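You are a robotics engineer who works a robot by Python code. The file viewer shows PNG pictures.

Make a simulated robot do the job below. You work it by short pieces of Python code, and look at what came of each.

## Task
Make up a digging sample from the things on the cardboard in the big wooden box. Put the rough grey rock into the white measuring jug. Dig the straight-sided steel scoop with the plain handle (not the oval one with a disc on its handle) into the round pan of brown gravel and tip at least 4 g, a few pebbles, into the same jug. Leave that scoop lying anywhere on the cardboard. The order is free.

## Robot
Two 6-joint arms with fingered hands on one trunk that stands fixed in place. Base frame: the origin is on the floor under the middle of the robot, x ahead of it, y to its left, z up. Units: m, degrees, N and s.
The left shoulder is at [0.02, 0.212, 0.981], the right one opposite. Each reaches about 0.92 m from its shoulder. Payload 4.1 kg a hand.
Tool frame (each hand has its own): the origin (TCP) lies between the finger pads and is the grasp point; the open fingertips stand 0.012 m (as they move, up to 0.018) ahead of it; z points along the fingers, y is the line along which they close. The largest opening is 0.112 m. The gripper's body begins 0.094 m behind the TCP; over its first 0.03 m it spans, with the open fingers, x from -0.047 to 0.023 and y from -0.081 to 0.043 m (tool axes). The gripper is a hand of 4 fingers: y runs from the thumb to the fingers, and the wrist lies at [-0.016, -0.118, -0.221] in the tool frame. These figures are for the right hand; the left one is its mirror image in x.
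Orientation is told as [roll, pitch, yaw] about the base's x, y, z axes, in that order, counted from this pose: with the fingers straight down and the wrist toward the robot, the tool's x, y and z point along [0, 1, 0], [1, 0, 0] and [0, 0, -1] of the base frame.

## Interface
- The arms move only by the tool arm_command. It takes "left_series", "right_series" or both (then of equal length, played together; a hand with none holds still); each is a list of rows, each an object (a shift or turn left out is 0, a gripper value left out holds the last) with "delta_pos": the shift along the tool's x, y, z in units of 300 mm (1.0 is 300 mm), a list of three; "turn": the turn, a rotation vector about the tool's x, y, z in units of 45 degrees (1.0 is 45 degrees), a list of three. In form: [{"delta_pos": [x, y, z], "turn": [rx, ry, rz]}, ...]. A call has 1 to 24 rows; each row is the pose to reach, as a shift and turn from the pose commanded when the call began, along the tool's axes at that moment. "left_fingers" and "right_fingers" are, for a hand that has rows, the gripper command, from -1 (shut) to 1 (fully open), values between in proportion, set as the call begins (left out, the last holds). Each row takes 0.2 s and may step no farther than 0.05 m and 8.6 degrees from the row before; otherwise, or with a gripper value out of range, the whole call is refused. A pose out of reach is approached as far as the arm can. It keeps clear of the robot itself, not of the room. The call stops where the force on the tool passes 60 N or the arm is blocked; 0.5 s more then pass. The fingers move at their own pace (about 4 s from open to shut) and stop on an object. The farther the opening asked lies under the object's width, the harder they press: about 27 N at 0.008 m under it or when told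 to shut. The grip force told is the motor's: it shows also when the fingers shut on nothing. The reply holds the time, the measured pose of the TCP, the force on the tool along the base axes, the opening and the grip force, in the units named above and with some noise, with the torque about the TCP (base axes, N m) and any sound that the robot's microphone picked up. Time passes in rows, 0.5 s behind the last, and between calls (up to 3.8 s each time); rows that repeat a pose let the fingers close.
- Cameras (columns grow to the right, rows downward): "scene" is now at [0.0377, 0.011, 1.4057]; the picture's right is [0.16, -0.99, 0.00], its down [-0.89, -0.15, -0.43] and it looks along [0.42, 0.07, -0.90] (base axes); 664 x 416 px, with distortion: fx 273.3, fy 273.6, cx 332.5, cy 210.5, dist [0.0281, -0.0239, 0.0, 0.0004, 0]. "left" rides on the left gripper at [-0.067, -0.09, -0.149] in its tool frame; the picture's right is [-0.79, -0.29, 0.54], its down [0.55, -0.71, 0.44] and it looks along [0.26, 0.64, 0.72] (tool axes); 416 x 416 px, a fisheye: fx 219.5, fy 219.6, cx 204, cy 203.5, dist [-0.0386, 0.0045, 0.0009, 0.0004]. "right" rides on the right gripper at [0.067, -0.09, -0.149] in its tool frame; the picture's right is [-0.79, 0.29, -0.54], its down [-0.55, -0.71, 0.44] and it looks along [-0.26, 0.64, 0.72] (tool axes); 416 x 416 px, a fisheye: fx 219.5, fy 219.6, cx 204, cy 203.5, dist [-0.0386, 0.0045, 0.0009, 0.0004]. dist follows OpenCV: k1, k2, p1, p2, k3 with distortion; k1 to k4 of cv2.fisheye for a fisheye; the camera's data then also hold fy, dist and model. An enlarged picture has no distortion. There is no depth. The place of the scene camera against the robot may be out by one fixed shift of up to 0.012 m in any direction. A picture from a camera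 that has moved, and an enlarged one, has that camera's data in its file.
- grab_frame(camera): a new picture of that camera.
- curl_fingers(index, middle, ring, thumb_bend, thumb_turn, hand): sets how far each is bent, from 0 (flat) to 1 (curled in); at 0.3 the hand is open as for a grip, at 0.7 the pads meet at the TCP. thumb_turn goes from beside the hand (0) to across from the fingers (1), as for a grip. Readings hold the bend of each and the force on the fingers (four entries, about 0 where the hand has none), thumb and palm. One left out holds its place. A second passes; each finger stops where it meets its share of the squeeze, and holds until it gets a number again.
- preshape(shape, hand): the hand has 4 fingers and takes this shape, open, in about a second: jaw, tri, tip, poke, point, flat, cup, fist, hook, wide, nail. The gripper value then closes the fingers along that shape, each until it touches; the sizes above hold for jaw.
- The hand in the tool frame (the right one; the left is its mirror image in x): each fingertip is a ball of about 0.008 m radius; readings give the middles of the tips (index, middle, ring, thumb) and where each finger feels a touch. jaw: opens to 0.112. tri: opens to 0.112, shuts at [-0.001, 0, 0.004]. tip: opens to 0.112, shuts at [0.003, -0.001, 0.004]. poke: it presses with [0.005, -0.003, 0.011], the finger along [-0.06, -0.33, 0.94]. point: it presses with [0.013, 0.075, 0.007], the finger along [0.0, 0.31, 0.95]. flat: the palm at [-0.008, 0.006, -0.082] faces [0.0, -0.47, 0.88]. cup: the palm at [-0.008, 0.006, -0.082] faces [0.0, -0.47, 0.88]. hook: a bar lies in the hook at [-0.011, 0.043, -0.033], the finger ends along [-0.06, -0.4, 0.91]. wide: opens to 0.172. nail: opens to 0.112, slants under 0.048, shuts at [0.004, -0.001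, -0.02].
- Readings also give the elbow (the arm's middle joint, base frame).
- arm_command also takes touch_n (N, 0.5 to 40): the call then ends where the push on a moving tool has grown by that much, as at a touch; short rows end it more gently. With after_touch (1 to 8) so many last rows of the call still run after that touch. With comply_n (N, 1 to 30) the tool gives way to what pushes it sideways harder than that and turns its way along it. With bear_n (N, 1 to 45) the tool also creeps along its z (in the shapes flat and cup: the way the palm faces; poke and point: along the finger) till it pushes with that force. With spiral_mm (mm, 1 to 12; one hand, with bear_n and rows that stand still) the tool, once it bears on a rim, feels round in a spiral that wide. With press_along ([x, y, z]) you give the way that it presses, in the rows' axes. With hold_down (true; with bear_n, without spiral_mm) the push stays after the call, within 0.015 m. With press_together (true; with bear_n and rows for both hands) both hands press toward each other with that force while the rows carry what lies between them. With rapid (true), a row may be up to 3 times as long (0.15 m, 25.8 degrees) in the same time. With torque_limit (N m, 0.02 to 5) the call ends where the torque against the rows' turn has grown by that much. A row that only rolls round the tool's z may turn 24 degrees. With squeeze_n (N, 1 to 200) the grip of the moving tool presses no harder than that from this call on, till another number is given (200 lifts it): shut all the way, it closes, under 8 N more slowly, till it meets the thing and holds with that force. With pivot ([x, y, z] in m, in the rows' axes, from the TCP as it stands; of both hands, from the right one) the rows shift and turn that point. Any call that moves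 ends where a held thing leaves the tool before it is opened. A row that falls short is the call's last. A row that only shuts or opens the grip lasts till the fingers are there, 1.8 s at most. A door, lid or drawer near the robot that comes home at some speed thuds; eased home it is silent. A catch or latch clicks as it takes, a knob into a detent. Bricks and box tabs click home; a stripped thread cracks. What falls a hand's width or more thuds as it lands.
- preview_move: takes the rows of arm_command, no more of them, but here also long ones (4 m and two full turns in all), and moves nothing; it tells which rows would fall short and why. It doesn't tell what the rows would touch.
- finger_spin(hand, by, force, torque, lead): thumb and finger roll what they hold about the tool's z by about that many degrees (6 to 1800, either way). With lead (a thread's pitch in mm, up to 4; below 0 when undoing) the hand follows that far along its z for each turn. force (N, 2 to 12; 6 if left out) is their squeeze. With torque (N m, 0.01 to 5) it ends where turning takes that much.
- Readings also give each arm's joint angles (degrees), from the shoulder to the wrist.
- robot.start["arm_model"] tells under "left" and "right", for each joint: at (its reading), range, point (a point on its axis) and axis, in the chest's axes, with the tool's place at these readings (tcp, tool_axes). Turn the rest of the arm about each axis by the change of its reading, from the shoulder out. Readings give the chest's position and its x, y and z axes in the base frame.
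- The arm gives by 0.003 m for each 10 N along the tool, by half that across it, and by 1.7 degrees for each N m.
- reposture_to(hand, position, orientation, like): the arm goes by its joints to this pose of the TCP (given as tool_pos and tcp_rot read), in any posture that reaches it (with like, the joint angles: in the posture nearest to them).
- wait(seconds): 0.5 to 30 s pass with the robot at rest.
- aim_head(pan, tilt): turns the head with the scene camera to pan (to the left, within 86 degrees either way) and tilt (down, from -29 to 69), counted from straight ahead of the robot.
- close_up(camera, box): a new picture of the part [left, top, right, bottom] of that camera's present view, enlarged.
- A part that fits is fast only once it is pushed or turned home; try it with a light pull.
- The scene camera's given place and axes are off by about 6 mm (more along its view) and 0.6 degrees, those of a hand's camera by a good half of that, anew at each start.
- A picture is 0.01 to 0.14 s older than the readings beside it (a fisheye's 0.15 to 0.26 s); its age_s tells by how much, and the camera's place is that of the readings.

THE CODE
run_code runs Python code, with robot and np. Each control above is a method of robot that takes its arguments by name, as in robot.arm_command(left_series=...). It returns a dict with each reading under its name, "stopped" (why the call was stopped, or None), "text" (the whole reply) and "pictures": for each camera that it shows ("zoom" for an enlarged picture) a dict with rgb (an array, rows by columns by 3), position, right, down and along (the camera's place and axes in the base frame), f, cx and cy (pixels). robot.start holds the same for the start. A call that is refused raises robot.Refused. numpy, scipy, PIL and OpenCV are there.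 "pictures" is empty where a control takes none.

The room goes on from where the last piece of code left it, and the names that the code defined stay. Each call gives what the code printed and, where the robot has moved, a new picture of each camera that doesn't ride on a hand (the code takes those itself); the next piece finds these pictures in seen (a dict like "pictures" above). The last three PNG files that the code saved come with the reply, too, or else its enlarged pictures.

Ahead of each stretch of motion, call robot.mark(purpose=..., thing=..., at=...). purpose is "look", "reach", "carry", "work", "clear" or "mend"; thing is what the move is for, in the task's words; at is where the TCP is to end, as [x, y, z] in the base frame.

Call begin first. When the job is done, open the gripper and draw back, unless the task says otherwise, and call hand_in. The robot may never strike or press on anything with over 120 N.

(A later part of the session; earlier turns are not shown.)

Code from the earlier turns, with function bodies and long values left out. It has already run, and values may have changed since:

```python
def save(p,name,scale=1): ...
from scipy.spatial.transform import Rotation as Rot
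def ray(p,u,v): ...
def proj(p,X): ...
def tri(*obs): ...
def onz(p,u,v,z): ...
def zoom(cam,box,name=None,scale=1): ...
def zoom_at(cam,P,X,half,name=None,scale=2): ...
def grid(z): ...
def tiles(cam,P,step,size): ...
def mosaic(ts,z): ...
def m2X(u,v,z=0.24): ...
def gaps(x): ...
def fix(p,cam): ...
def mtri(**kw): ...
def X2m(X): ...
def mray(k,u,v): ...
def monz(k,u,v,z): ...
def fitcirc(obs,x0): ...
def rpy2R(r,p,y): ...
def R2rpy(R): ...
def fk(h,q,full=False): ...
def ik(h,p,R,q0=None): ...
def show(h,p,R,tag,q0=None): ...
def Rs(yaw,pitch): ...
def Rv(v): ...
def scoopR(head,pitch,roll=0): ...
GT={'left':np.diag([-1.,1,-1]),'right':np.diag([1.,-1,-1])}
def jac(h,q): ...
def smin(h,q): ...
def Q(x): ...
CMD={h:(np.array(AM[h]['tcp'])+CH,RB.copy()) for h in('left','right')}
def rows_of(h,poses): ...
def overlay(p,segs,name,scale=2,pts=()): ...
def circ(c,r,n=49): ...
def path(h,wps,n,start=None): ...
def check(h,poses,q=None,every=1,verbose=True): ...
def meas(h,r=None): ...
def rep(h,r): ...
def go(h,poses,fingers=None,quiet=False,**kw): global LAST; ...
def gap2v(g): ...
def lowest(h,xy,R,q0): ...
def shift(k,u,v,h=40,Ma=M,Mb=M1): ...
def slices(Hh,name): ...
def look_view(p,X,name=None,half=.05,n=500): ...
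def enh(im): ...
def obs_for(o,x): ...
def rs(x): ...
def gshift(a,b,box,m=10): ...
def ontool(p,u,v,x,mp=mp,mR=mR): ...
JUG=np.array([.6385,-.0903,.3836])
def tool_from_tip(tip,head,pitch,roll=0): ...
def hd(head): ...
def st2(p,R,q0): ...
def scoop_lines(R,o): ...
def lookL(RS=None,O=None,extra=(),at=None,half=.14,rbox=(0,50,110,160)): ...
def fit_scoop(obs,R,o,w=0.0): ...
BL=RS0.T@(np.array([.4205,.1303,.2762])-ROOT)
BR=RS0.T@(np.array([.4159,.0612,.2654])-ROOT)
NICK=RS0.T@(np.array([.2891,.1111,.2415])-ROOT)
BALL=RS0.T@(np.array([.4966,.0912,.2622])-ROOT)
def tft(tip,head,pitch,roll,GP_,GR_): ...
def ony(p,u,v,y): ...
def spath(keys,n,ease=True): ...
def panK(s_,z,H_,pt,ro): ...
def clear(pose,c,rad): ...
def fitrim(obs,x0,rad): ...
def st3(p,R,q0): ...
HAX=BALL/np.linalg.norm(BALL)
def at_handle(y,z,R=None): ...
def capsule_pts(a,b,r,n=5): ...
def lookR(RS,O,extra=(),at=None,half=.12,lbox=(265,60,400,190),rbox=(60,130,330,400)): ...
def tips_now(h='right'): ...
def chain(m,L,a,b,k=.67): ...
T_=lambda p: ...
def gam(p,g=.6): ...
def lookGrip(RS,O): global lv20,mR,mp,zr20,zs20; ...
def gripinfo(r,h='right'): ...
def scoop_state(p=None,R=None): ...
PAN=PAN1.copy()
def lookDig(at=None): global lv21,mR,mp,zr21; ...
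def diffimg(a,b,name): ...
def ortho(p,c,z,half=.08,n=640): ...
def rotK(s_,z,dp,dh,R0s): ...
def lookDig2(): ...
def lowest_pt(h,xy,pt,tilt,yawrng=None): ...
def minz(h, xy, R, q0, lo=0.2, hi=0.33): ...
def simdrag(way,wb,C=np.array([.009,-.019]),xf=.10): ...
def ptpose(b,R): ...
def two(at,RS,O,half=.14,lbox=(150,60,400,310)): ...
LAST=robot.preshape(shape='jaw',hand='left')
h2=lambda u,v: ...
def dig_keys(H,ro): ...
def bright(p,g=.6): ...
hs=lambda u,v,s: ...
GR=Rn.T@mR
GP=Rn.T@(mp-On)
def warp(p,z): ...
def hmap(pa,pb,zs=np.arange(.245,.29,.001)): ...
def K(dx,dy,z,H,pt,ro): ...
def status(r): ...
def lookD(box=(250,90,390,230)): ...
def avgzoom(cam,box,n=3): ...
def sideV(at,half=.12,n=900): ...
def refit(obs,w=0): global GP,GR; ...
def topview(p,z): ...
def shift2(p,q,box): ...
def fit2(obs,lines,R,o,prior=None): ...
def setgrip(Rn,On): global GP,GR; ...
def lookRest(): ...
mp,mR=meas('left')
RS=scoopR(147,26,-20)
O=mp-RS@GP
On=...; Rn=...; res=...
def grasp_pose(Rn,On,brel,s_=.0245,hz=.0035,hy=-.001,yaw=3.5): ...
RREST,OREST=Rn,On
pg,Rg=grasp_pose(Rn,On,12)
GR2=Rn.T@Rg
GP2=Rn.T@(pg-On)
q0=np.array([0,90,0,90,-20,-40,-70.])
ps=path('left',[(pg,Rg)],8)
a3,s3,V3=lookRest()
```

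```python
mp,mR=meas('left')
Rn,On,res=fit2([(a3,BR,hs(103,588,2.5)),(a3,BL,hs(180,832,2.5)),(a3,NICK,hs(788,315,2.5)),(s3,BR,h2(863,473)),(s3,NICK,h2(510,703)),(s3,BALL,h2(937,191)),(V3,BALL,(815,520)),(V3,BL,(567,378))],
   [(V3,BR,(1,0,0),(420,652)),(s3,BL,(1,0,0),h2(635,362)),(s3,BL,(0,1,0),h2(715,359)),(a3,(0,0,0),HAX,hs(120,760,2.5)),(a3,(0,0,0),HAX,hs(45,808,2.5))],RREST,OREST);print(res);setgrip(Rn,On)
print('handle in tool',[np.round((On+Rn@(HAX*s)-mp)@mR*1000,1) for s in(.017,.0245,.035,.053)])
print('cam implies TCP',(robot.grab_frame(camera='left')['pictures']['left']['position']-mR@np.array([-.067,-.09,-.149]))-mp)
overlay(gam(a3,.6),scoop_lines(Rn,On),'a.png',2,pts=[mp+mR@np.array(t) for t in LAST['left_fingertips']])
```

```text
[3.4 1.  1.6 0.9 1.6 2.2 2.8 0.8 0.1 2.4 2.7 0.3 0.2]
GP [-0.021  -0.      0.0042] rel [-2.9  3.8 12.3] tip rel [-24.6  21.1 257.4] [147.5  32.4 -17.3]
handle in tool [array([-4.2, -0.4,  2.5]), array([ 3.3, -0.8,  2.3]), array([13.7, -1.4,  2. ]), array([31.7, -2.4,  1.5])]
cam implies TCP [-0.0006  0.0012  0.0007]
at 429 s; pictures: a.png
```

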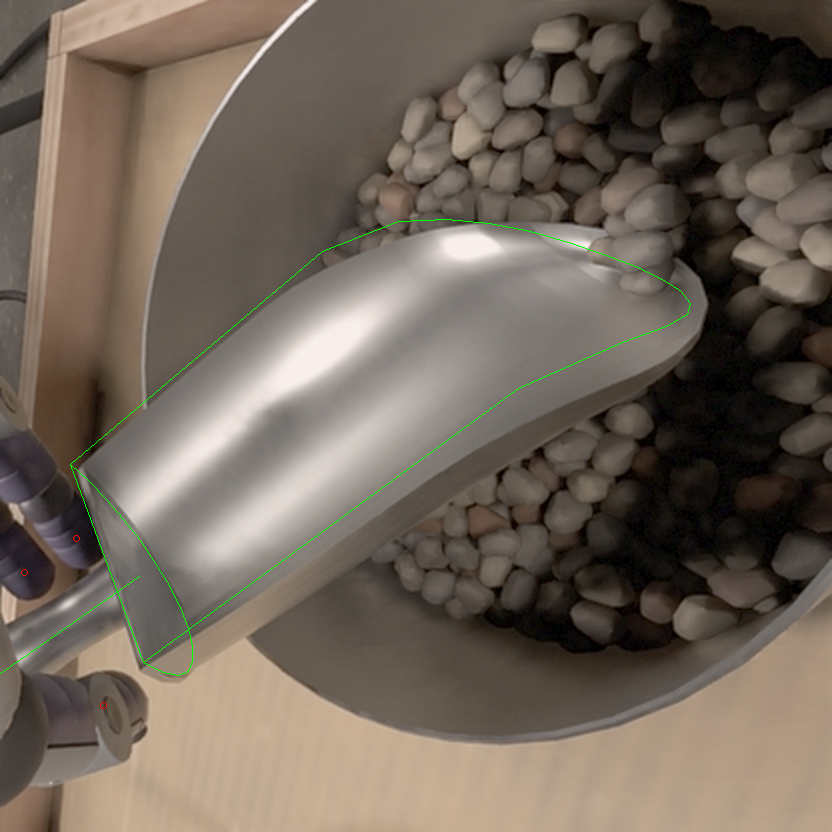

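```python
r=go('left',[CMD['left']]*3,fingers=-1,squeeze_n=10)
gripinfo(r,'left')
```

```text
stopped None t 434.1
  left_tool_pos [0.4157, -0.0822, 0.3534]
  left_tcp_rot [35.3, 6.3, -123.1]
  left_force [-0.7, -0.9, -0.7]
  left_mean force [0.05, -0.07, 0.24]
  left_wrist_torque [0.02, 0.0, -0.01]
  left_finger_gap 0.0101
  left_gripper_force 10.0
  left_shape jaw
  left_bend [0.66, 0.67, 0.66, 0.66, 1.0]
  left_finger forces [5.1, 3.2, 1.5, 0.0, 9.8, 0.0]
  left_fingertips [[-0.0071, 0.0131, 0.0053], [0.0105, 0.0123, 0.0045], [0.0299, 0.0146, 0.0001], [-0.0009, -0.0145, 0.0039]]
  left_touch [[-0.0078, 0.0072, 0.0023], [0.0108, 0.0057, 0.003], [0.0303, 0.0082, -0.001], [-0.0006, -0.0087, 0.0017]]
  left_joint angles [-6.1, 109.5, 0.0, 84.7, -47.5, -32.3, -87.4]
  left joints allow a turn about the tool's z of [50.0, -40.0]
err mm [-1.5  0.5 -2.4] deg 0.7
   idx 5.1 N  out-angle -27  x-angle -7
   mid 3.2 N  out-angle -13  x-angle 3
   ring 1.5 N  out-angle -10  x-angle 4
   thumb 9.8 N  out-angle -21  x-angle 3
at 434 s; pictures: scene
```

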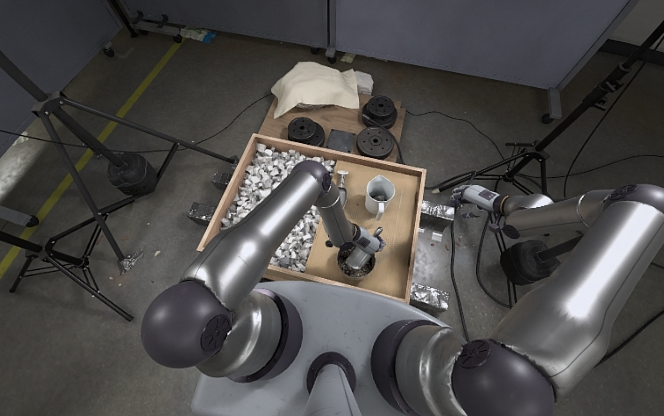

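```python
p0,R0=CMD['left'];p1=p0+R0@np.array([.002,0,-.003])
r=go('left',[(p0,R0),(p0,R0),((p0+p1)/2,R0),(p1,R0)],fingers=gap2v(.021),quiet=True);print(r['left_finger_gap'],(meas('left')[0]-mp)@mR)
r=go('left',[CMD['left']]*3,fingers=-1,squeeze_n=10)
gripinfo(r,'left');D=lookD()
```

```text
err mm [-0.5  0.5 -2.5] deg 0.6
0.02 [ 0.0026 -0.0003 -0.0026]
stopped None t 441.3
  left_tool_pos [0.4164, -0.0824, 0.3567]
  left_tcp_rot [35.4, 6.3, -123.1]
  left_force [-1.0, 0.5, 1.3]
  left_mean force [0.26, -0.19, 0.04]
  left_wrist_torque [0.02, -0.04, -0.01]
  left_finger_gap 0.0119
  left_gripper_force 9.6
  left_shape jaw
  left_bend [0.66, 0.66, 0.66, 0.65, 1.0]
  left_finger forces [4.6, 2.5, 2.5, 0.0, 9.4, 0.0]
  left_fingertips [[-0.0072, 0.013, 0.0038], [0.011, 0.0132, 0.0043], [0.03, 0.014, 0.0017], [0.0003, -0.0156, 0.0024]]
  left_touch [[-0.0078, 0.0077, 0.0028], [0.0106, 0.0076, 0.0036], [0.0303, 0.0083, 0.0007], [0.0005, -0.0091, 0.0029]]
  left_joint angles [-6.5, 109.1, 0.0, 85.2, -47.1, -32.5, -87.5]
  left joints allow a turn about the tool's z of [40.0, -50.0]
err mm [-0.5  0.5 -2.7] deg 0.6
   idx 4.6 N  out-angle -11  x-angle -6
   mid 2.5 N  out-angle -7  x-angle -4
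   ring 2.5 N  out-angle -10  x-angle 3
   thumb 9.4 N  out-angle 4  x-angle 2
at 442 s; pictures: scene, a.png, b.png, c.png
```

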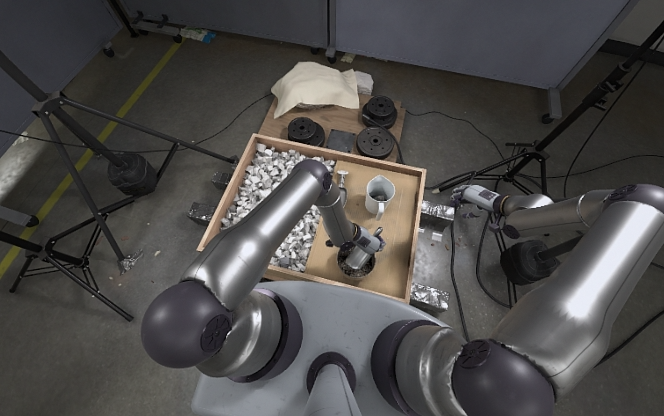

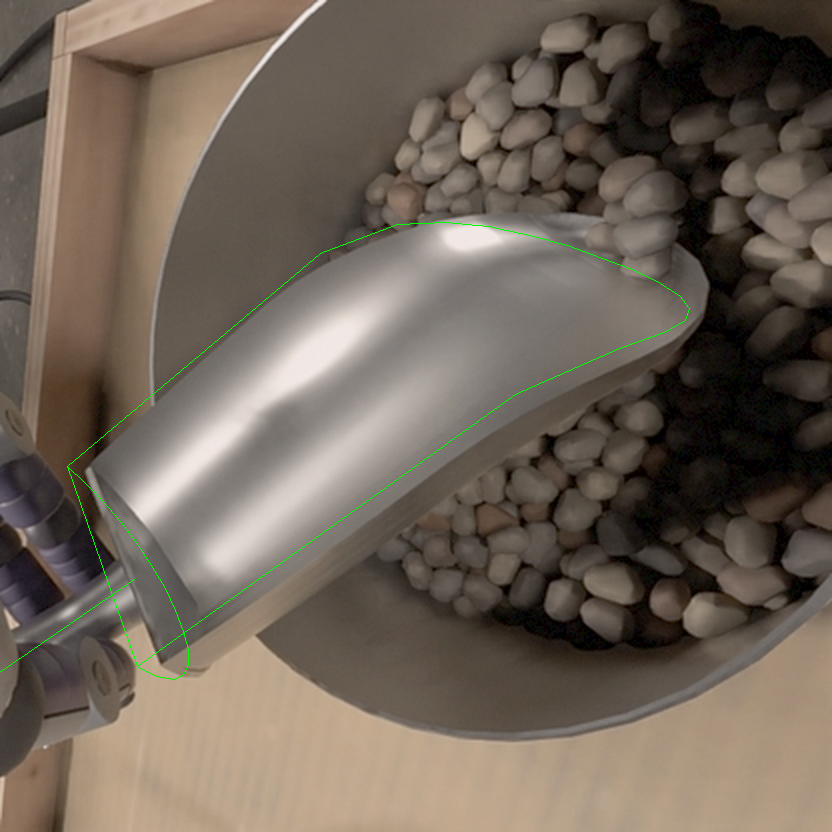

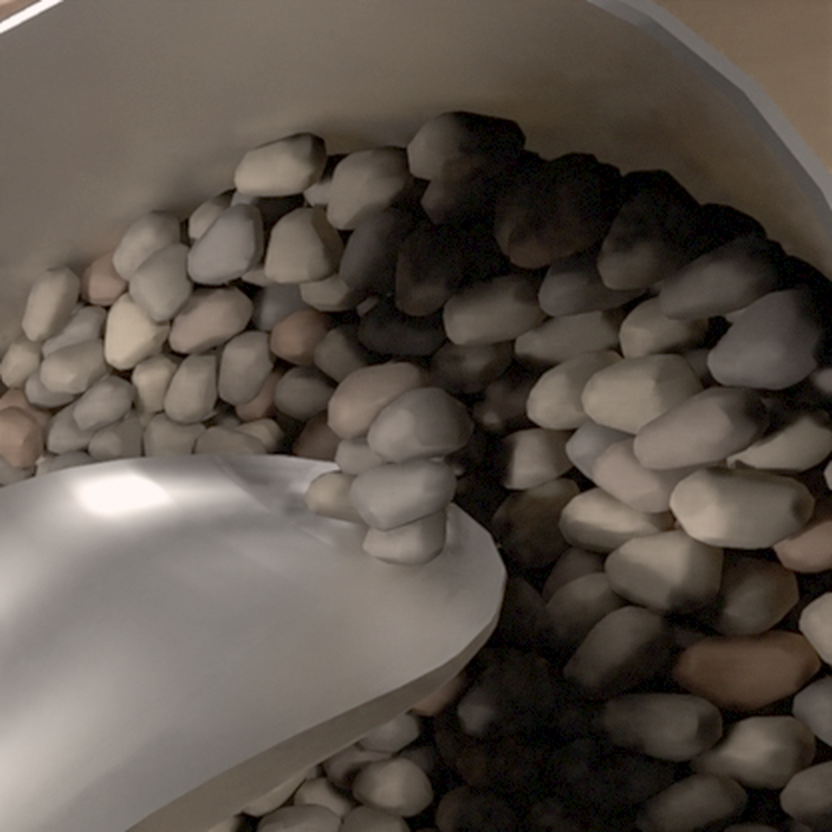

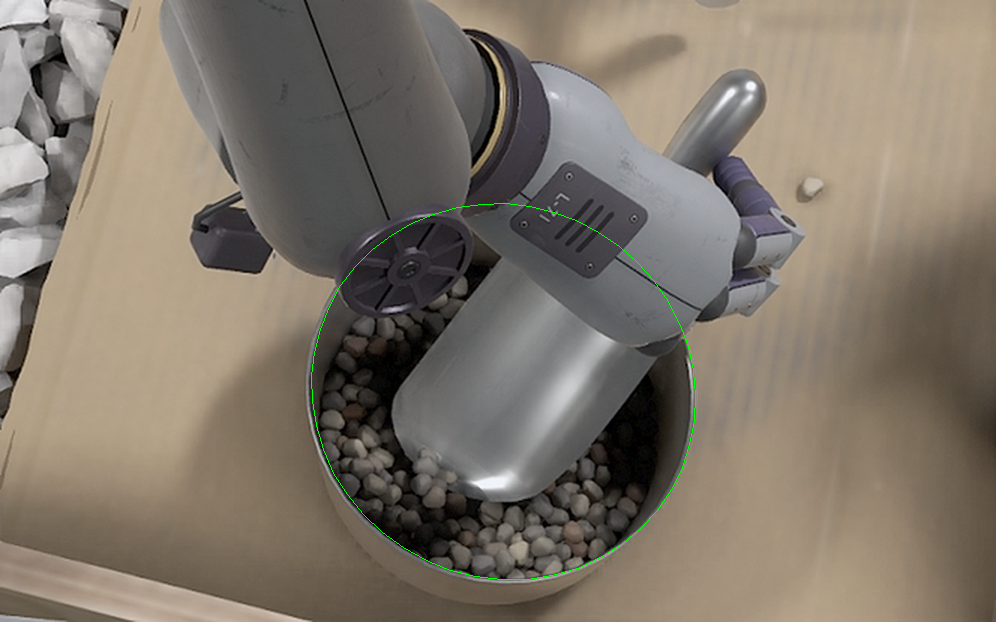

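```python
V3=sideV(PAN+[.05,-.015,.015],half=.11,n=1000)
Rn,On,res=fit2([(D[0],BR,h2(89,471)),(D[0],BL,h2(163,668)),(D[0],NICK,h2(634,236)),(D[2],BALL,hs(740,95,1.5)),(D[2],NICK,hs(444,479,1.5))],[],Rn,On);print(res);setgrip(Rn,On)
overlay(gam(V3,.6),scoop_lines(Rn,On),'c.png',1)
def JK(s_,z,H,pt,ro): return [*(JUG+hd(H)*s_)[:2],z,H,pt,ro]
k1=[K(-.021,.018,.285,150,28,-12),K(-.010,.008,.335,170,14,-7),K(.0,.0,.36,188,6,-4)]
ps=spath(k1,14);q=check('left',ps,every=3);print([clear(p,PAN,.077) for p in ps])
sv=CMD['left'];CMD['left']=ps[-1]
k2=[[.43,-.06,.395,220,8,-2],[.55,-.075,.415,246,14,0],JK(-.012,.408,250,28,0)]
ps2=spath(k2,22);q=check('left',ps2,q,every=3);print([clear(p,JUG,.06) for p in ps2]);CMD['left']=ps2[-1]
k3=[JK(-.012,.392,215,52,0),JK(-.014,.378,198,72,0),JK(-.014,.375,190,86,0)]
ps3=spath(k3,20);q=check('left',ps3,q,every=3);print([clear(p,JUG,.06) for p in ps3]);CMD['left']=sv
```

```text
[0.9 2.1 1.1 1.3 1.7]
GP [-0.0235 -0.0025  0.0132] rel [-4.2  7.2 11.9] tip rel [-28.7  17.6 257.5] [149.8  29.6 -15.9]
0 [ 0.42  -0.082  0.366] [  36.    5. -124.] [ -6. 108.  86. -50. -32. -85.] e0.0 dq3 s0.061 step 0.007 1.3
3 [ 0.438 -0.08   0.39 ] [  31.    1. -124.] [ -3. 104.  86. -66. -29. -68.] e0.0 dq7 s0.047 step 0.009 2.6
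6 [ 0.467 -0.061  0.397] [  23.   -2. -111.] [ -2. 102.  84. -69. -26. -50.] e0.0 dq5 s0.041 step 0.013 5.9
9 [ 0.485 -0.035  0.401] [ 17.  -5. -99.] [  1. 100.  83. -67. -27. -39.] e0.0 dq2 s0.042 step 0.010 4.2
12 [ 0.491 -0.016  0.403] [ 13.  -7. -90.] [  3.  99.  84. -62. -28. -37.] e0.0 dq2 s0.046 step 0.005 2.3
13 [ 0.492 -0.013  0.403] [ 13.  -7. -88.] [  3.  99.  84. -61. -28. -37.] e0.0 dq1 s0.047 step 0.003 1.4
[3.6, 11.8, 17.9, 22.7, 26.3, 29.0, 31.3, 34.1, 37.3, 40.2, 42.5, 44.3, 45.4, 46.1]
0 [ 0.494 -0.011  0.404] [ 13.  -7. -87.] [  3.  99.  85. -59. -29. -37.] e0.0 dq2 s0.049 step 0.003 1.2
3 [0.504 0.002 0.414] [ 13.  -8. -80.] [  2.  97.  87. -48. -32. -42.] e0.0 dq4 s0.059 step 0.008 3.0
6 [0.523 0.02  0.428] [ 14.  -8. -69.] [  1.  95.  90. -33. -37. -46.] e0.0 dq5 s0.076 step 0.011 4.1
9 [0.546 0.039 0.445] [ 15.  -9. -56.] [ -2.  94.  90. -17. -42. -48.] e0.0 dq5 s0.095 step 0.011 4.7
12 [0.573 0.055 0.465] [ 18. -10. -40.] [ -6.  93.  88.   3. -47. -50.] e0.0 dq7 s0.094 step 0.013 5.4
15 [0.615 0.056 0.481] [ 22. -10. -32.] [-10.  94.  77.  20. -43. -58.] e0.0 dq5 s0.073 step 0.016 2.3
18 [0.657 0.047 0.496] [ 30.  -9. -30.] [-13.  97.  62.  38. -38. -77.] e0.0 dq7 s0.055 step 0.014 2.7
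21 [0.683 0.038 0.504] [ 35.  -8. -31.] [-15. 101.  50.  48. -36. -93.] e0.0 dq4 s0.046 step 0.006 1.2
[59.0, 62.1, 66.5, 72.3, 79.5, 87.5, 83.6, 80.6, 78.8, 78.3, 76.3, 70.8, 61.4, 49.9, 38.2, 29.7, 26.2, 27.8, 32.7, 37.7, 40.1, 39.1]
0 [0.685 0.036 0.505] [ 36.  -8. -32.] [-15. 101.  50.  47. -36. -93.] e0.0 dq1 s0.046 step 0.004 1.6
3 [0.699 0.02  0.512] [ 41.  -7. -41.] [-15. 101.  49.  40. -34. -95.] e0.0 dq3 s0.044 step 0.009 3.9
6 [ 0.71  -0.007  0.521] [ 49.  -5. -54.] [-16. 103.  50.  25. -35. -94.] e0.0 dq6 s0.051 step 0.011 5.3
9 [ 0.708 -0.039  0.53 ] [ 59.  -3. -68.] [-17. 104.  56.   8. -42. -92.] e0.0 dq6 s0.072 step 0.011 5.7
12 [ 0.689 -0.066  0.533] [ 71.   0. -80.] [-16. 107.  62.  -7. -55. -96.] e0.0 dq4 s0.097 step 0.011 5.6
15 [ 0.661 -0.081  0.533] [ 83.   3. -88.] [ -13.  110.   65.  -18.  -67. -103.] e0.0 dq4 s0.104 step 0.010 4.3
18 [ 0.64  -0.087  0.531] [ 91.   4. -92.] [ -11.  114.   64.  -26.  -74. -109.] e0.0 dq2 s0.095 step 0.006 2.4
19 [ 0.636 -0.088  0.531] [ 92.   5. -92.] [ -10.  114.   64.  -27.  -75. -110.] e0.0 dq1 s0.093 step 0.004 1.5
[39.1, 39.2, 39.2, 39.2, 39.1, 39.0, 38.8, 38.6, 37.9, 36.8, 35.5, 34.1, 33.2, 32.3, 31.7, 31.3, 31.0, 30.8, 30.8, 30.7]
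at 446 s; pictures: c.png
```

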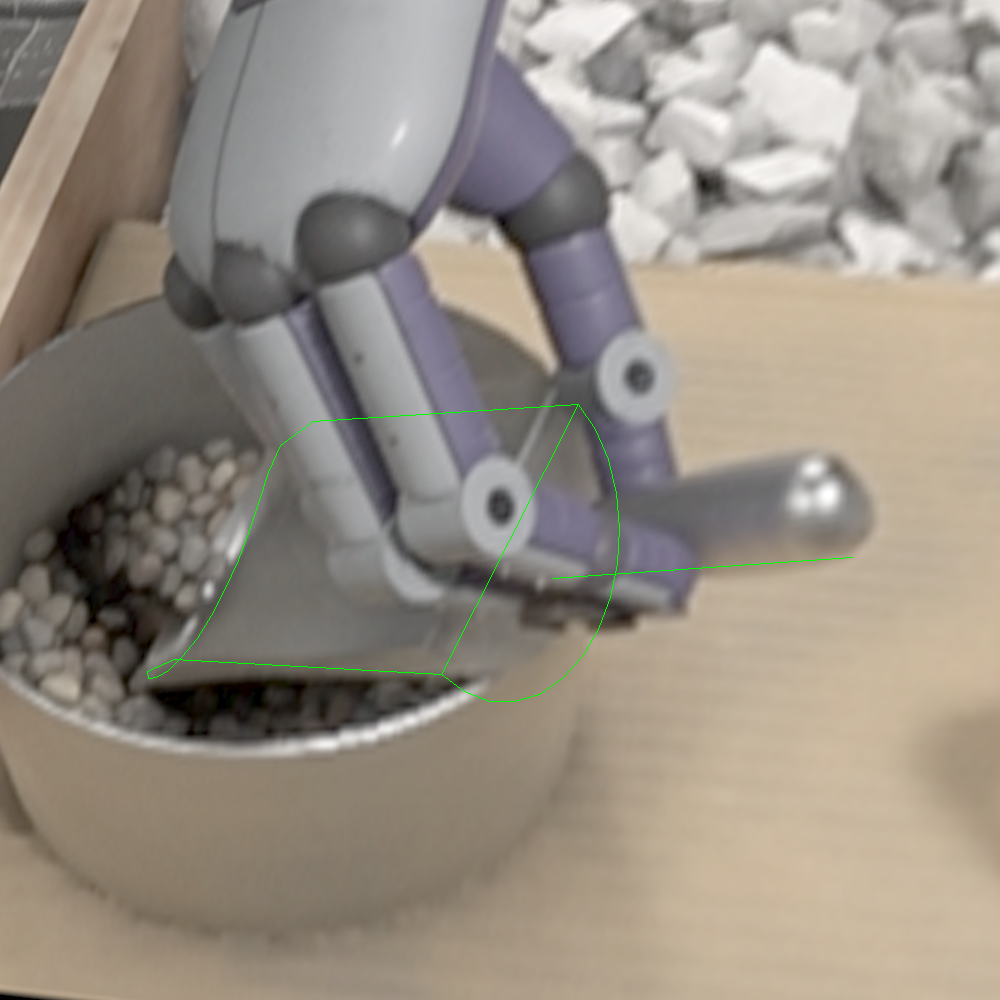

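```python
Rn,On,res=fit2([(D[0],BR,h2(89,471)),(D[0],BL,h2(163,668)),(D[0],NICK,h2(634,236)),(D[2],BALL,hs(740,95,1.5)),(D[2],NICK,hs(444,479,1.5)),(V3,BALL,(818,510)),(V3,BR,(428,652)),(V3,BL,(563,372))],[],Rn,On);print(res);setgrip(Rn,On)
ps=spath(k1,16);q=check('left',ps,every=5)
robot.mark(purpose='carry',thing='gravel in the scoop',at=[float(a) for a in tool_from_tip(k2[-1][:3],*k2[-1][3:])[0]])
r=go('left',[CMD['left']]*2+ps,fingers=-1,squeeze_n=24,quiet=True);status(r);gripinfo(r,'left');D=lookD()
```

```text
[3.4 2.9 1.4 2.3 2.2 2.4 0.6 1.7]
GP [-0.0247  0.0002  0.0067] rel [-5.   4.5 12.5] tip rel [-28.1  18.3 256.9] [149.8  32.4 -16.3]
0 [ 0.42  -0.083  0.363] [  35.    5. -124.] [ -6. 108.  86. -50. -32. -85.] e0.0 dq3 s0.060 step 0.004 1.3
5 [ 0.451 -0.08   0.386] [  25.   -1. -121.] [ -2. 104.  80. -81. -25. -47.] e0.0 dq7 s0.034 step 0.010 3.9
10 [ 0.485 -0.041  0.394] [  15.   -5. -101.] [  2. 102.  79. -80. -25. -28.] e0.0 dq3 s0.034 step 0.009 3.9
15 [ 0.494 -0.015  0.396] [ 10.  -8. -89.] [  5. 101.  80. -72. -27. -26.] e0.0 dq1 s0.039 step 0.003 1.2
err mm [-1.8  1.  -2.3] deg 0.3
stop None | tip rel [ -1.9   0.8 358. ] [188.1   5.9  -4.2] F [0.0, 0.5, -2.0] None M(scoop) [-0.02  0.08 -0.01] gap 0.0098 None
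   forces [12.5, 5.9, 3.6, 0.1, 22.2, 0.0] touch [[-0.0079, 0.0081, 0.0026], [0.0105, 0.0071, 0.003], [0.0306, 0.0084, 0.0], [0.0006, -0.0092, 0.0035]]
   idx 12.5 N  out-angle -14  x-angle -8
   mid 5.9 N  out-angle 0  x-angle -1
   ring 3.6 N  out-angle -8  x-angle 15
   thumb 22.2 N  out-angle 2  x-angle 8
at 451 s; pictures: scene, a.png, b.png, c.png
```

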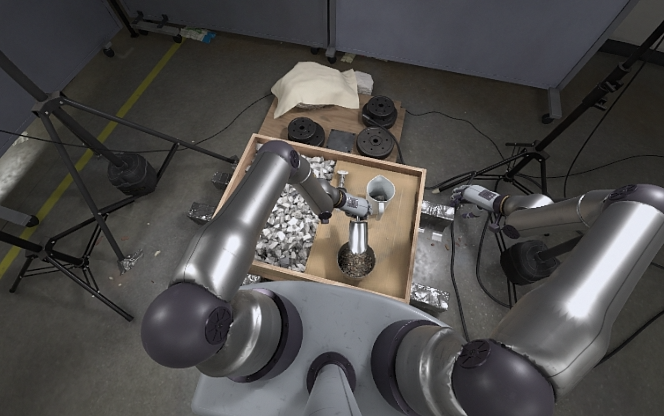

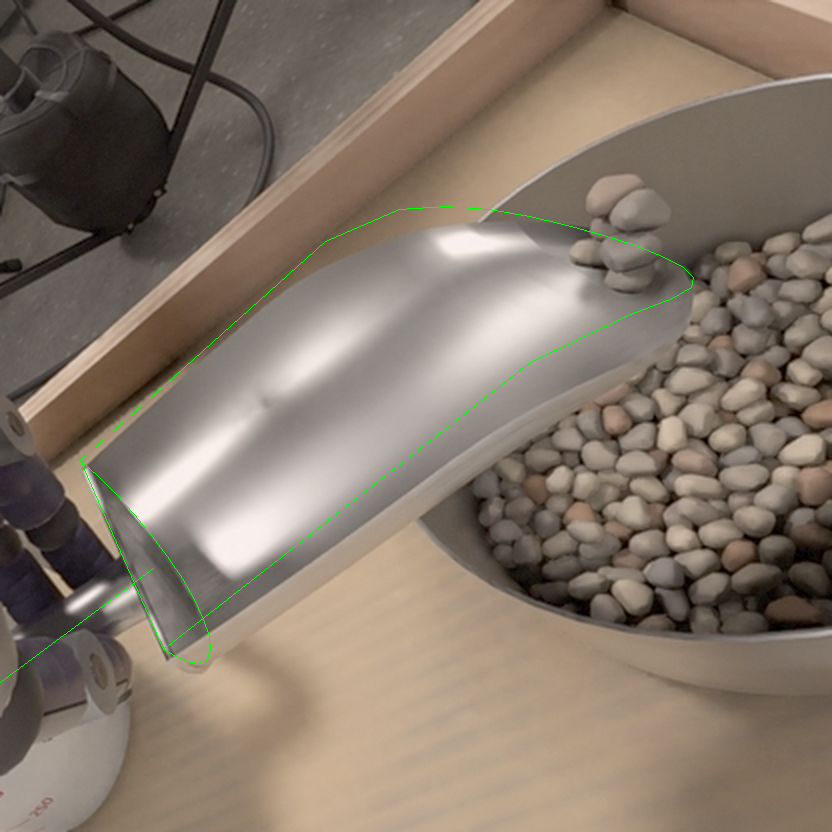

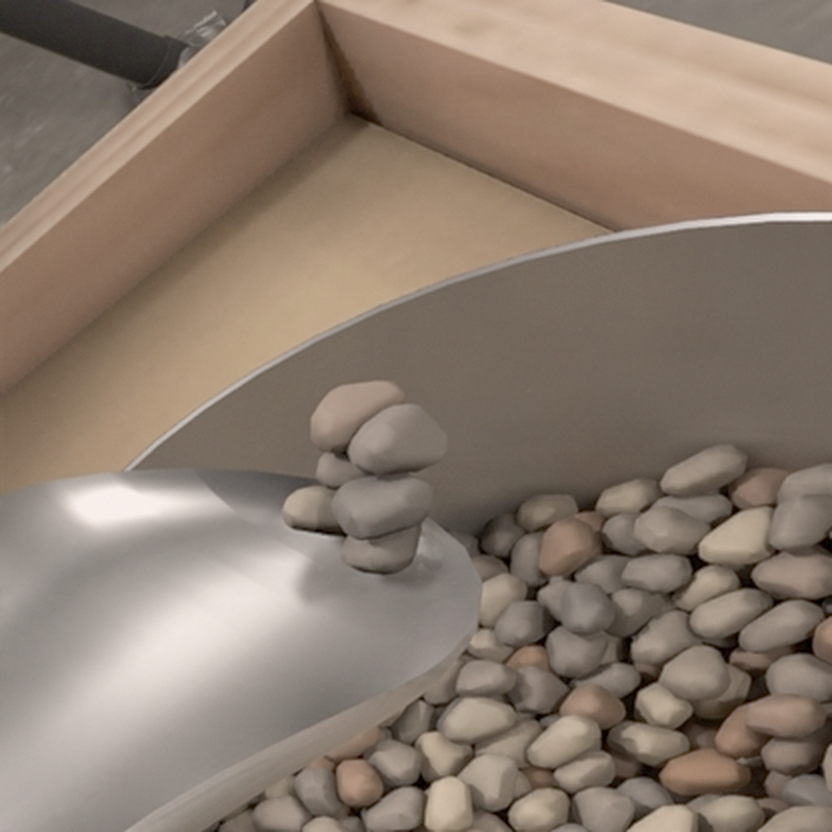

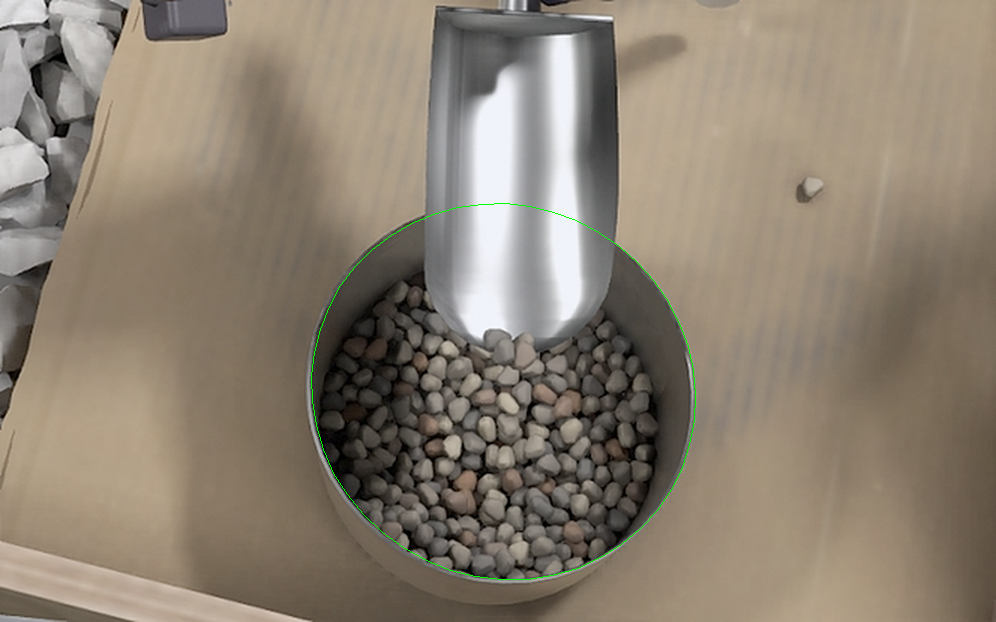

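```python
mp,mR=meas('left');RS=mR@GR.T;O=mp-RS@GP
V3=sideV(O+RS@[.025,0,0],half=.125,n=1000);overlay(gam(V3,.6),scoop_lines(RS,O),'c.png',1)
k2=[[.40,-.055,.395,215,-6,-2],[.53,-.075,.42,255,-4,0],[.595,-.078,.418,262,6,0],JK(-.012,.408,252,24,0)]
ps2=spath(k2,24);q=check('left',ps2,every=2);print([clear(p,JUG,.06) for p in ps2])
sj=avgzoom('scene',[356,168,406,208],2);overlay(sj,[circ(JUG,.0596)],'b.png',1.5)
```

```text
0 [ 0.496 -0.013  0.396] [  9.  -8. -87.] [  5. 101.  80. -73. -27. -24.] e0.0 dq2 s0.039 step 0.003 1.6
2 [ 0.503 -0.004  0.395] [  6.  -9. -82.] [  6. 101.  78. -75. -27. -18.] e0.0 dq3 s0.038 step 0.006 3.1
4 [0.513 0.009 0.394] [  2. -10. -75.] [  8. 101.  77. -75. -27. -11.] e0.0 dq3 s0.038 step 0.008 4.2
6 [0.523 0.024 0.395] [ -1. -11. -66.] [  9. 100.  77. -68. -29.  -9.] e0.0 dq4 s0.042 step 0.010 4.8
8 [0.533 0.041 0.403] [ -2. -11. -55.] [  9.  99.  81. -51. -32. -17.] e0.0 dq10 s0.056 step 0.011 5.4
10 [0.541 0.059 0.413] [ -1. -12. -43.] [  7.  97.  85. -32. -39. -24.] e0.0 dq9 s0.078 step 0.011 6.4
12 [0.55  0.071 0.423] [ -1. -13. -31.] [  4.  96.  87. -16. -45. -27.] e0.0 dq8 s0.098 step 0.009 6.1
14 [0.568 0.076 0.429] [  0. -13. -21.] [  0.  97.  84.  -3. -47. -27.] e0.0 dq6 s0.099 step 0.011 4.6
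16 [0.606 0.075 0.448] [  8. -12. -15.] [ -6.  97.  74.  19. -42. -40.] e0.0 dq13 s0.073 step 0.025 6.0
18 [0.639 0.068 0.467] [ 16. -11. -17.] [ -9.  98.  64.  34. -37. -59.] e0.0 dq9 s0.056 step 0.018 3.9
20 [0.664 0.06  0.48 ] [ 23. -10. -22.] [-11.  99.  56.  42. -34. -74.] e0.0 dq7 s0.046 step 0.014 3.6
22 [0.68  0.051 0.488] [ 27.  -9. -27.] [-12. 100.  51.  45. -32. -83.] e0.0 dq4 s0.042 step 0.008 2.9
23 [0.684 0.049 0.49 ] [ 29.  -9. -29.] [-12. 100.  50.  45. -31. -86.] e0.0 dq2 s0.041 step 0.005 2.1
[58.5, 61.1, 65.2, 71.0, 78.6, 85.3, 82.0, 80.0, 79.9, 81.9, 82.9, 79.5, 71.8, 61.2, 48.8, 36.4, 30.3, 32.6, 35.7, 37.1, 37.4, 37.3, 37.1, 36.8]
at 456 s; pictures: c.png, b.png
```

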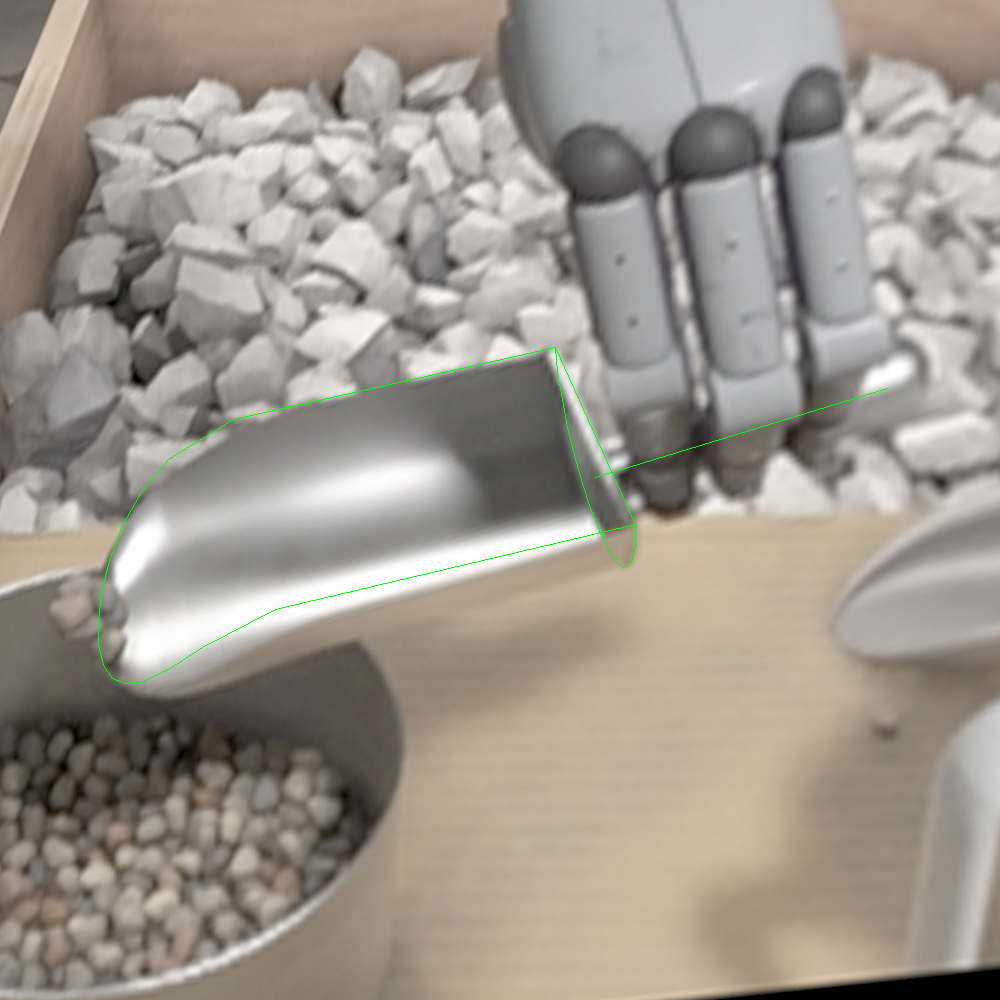

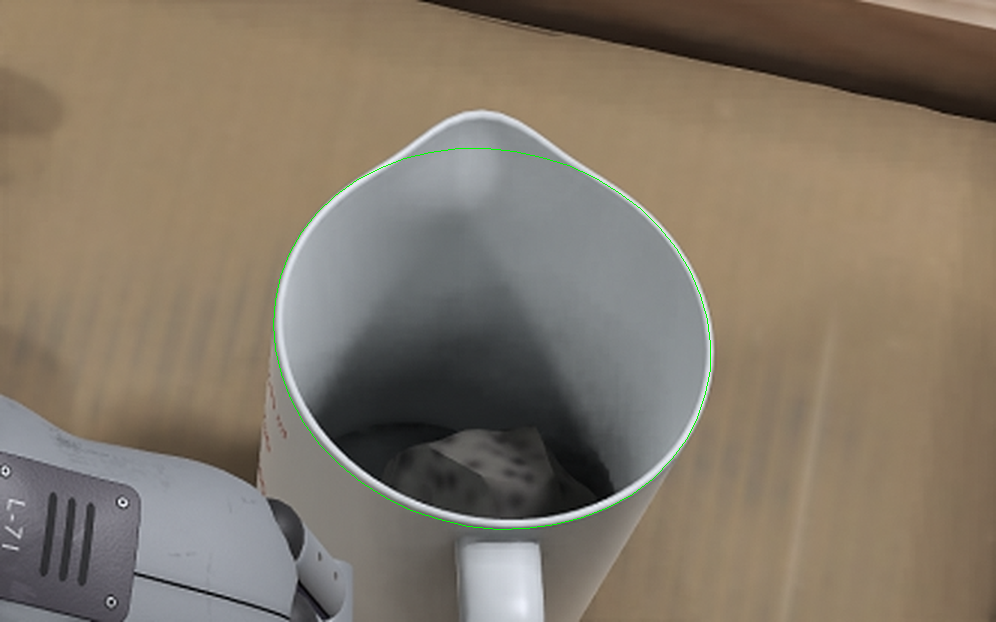

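```python
robot.mark(purpose='carry',thing='gravel in the scoop',at=[float(a) for a in ps2[-1][0]])
r=go('left',ps2,quiet=True);status(r)
def lookJ():
    mp,mR=meas('left');RS=mR@GR.T;O=mp-RS@GP
    a=fix(zoom('left',[216,60,416,260]),'left');overlay(gam(a,.7),[],'a.png',2)
    sj=fix(zoom('scene',[356,168,406,208]),'scene');overlay(gam(sj,.7),[circ(JUG,.0596)],'b.png',1.5)
    V=sideV(JUG+[0,0,.03],half=.11,n=800);overlay(gam(V,.7),[],'c.png',1);return a,sj,V
J=lookJ()
```

```text
err mm [-0.6  1.2 -2.7] deg 0.2
stop None | tip rel [299.  -42.7 404.8] [252.   24.2  -0.1] F [1.0, 0.6, -0.2] None M(scoop) [ 0.03  0.07 -0.02] gap 0.0091 None
   forces [11.8, 5.8, 3.2, 0.0, 20.6, 0.0] touch [[-0.0071, 0.0082, 0.0032], [0.0105, 0.0067, 0.0035], [0.0297, 0.008, -0.0001], [0.0009, -0.0091, 0.0038]]
at 462 s; pictures: scene, a.png, b.png, c.png
```

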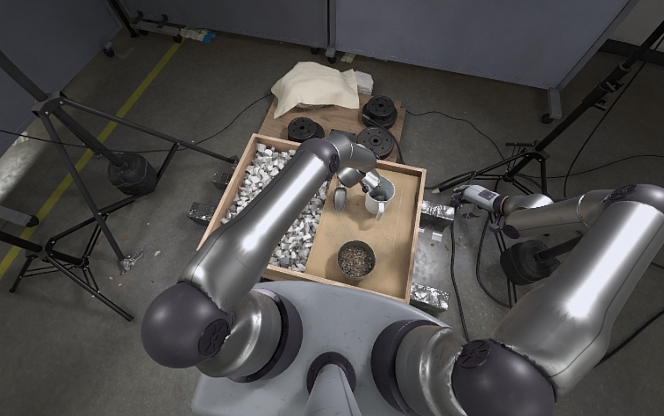

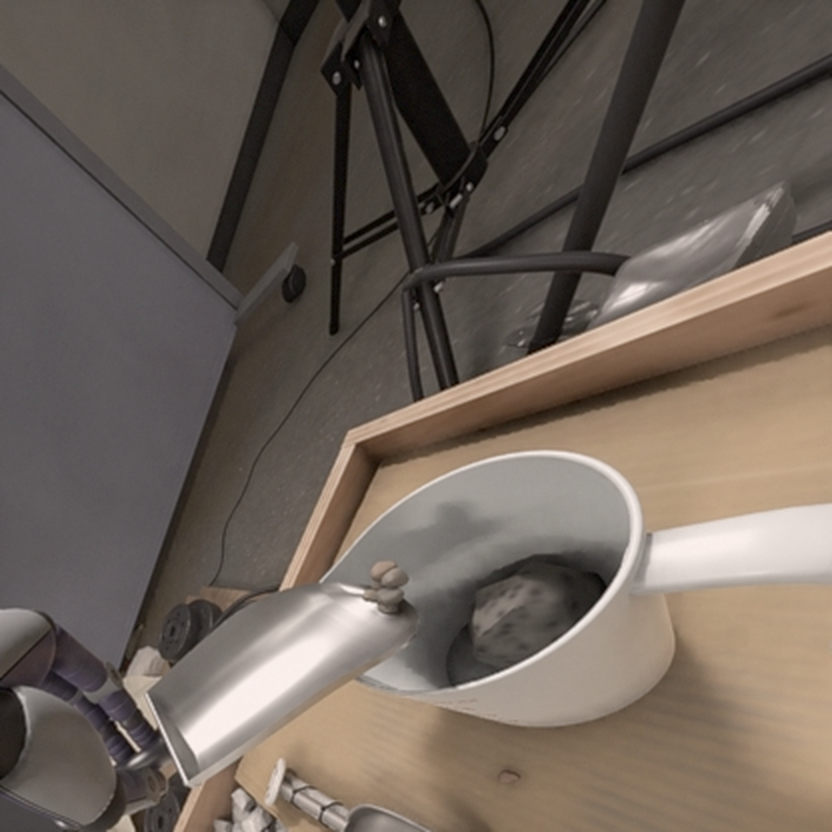

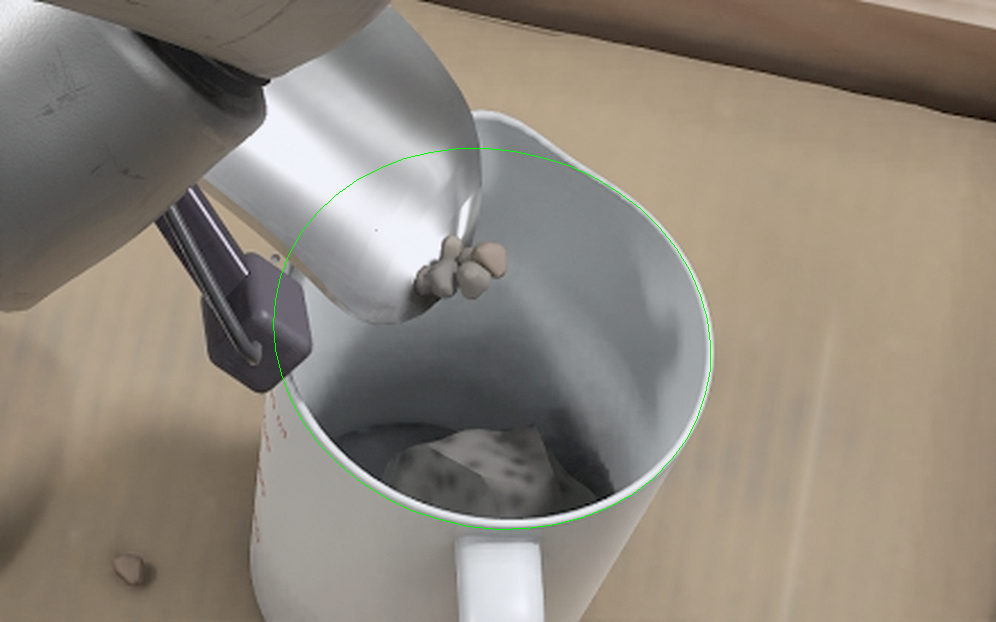

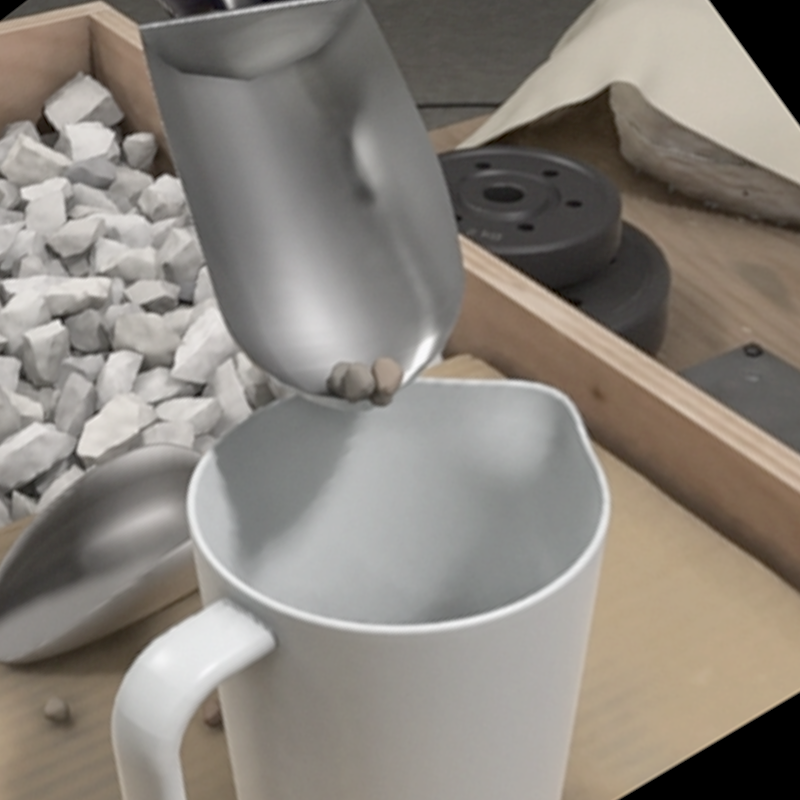

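```python
k3=[JK(-.012,.392,217,50,0),JK(-.014,.380,198,72,0),JK(-.014,.377,190,87,0)]
ps3=spath(k3,20);q=check('left',ps3,every=4);print([clear(p,JUG,.06) for p in ps3])
robot.mark(purpose='work',thing='white measuring jug',at=[float(a) for a in ps3[-1][0]])
r=go('left',ps3,quiet=True);status(r);J=lookJ()
```

```text
0 [0.687 0.046 0.491] [ 30.  -9. -30.] [-12. 100.  50.  44. -31. -87.] e0.0 dq1 s0.040 step 0.004 1.6
4 [0.708 0.021 0.504] [ 37.  -7. -44.] [-13. 102.  46.  35. -27. -92.] e0.0 dq3 s0.037 step 0.011 4.7
8 [ 0.717 -0.023  0.521] [ 51.  -4. -63.] [-16. 103.  51.  13. -33. -90.] e0.0 dq6 s0.055 step 0.013 6.0
12 [ 0.696 -0.065  0.532] [ 68.  -0. -80.] [-15. 106.  60.  -8. -50. -94.] e0.0 dq5 s0.095 step 0.012 5.9
16 [ 0.659 -0.086  0.535] [ 84.   4. -90.] [ -13.  110.   66.  -21.  -67. -104.] e0.0 dq4 s0.104 step 0.010 4.0
19 [ 0.64  -0.09   0.534] [ 90.   5. -93.] [ -11.  113.   66.  -27.  -73. -110.] e0.0 dq1 s0.097 step 0.004 1.6
[36.8, 36.9, 36.9, 36.9, 37.0, 37.1, 37.1, 37.1, 37.2, 36.4, 35.3, 34.2, 33.5, 33.1, 32.6, 32.1, 31.8, 31.5, 31.4, 31.3]
err mm [-1.6  1.6 -2.9] deg 0.2
stop None | tip rel [307.4 -51.5 374.1] [188.8  86.8  -1.3] F [-0.3, -0.5, -0.1] None M(scoop) [ 0.   -0.05  0.  ] gap 0.0096 None
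   forces [12.6, 6.4, 2.9, 0.0, 21.7, 0.0] touch [[-0.0081, 0.008, 0.0032], [0.0115, 0.0075, 0.0027], [0.0298, 0.0068, 0.001], [0.0017, -0.009, 0.0039]]
at 467 s; pictures: scene, a.png, b.png, c.png
```

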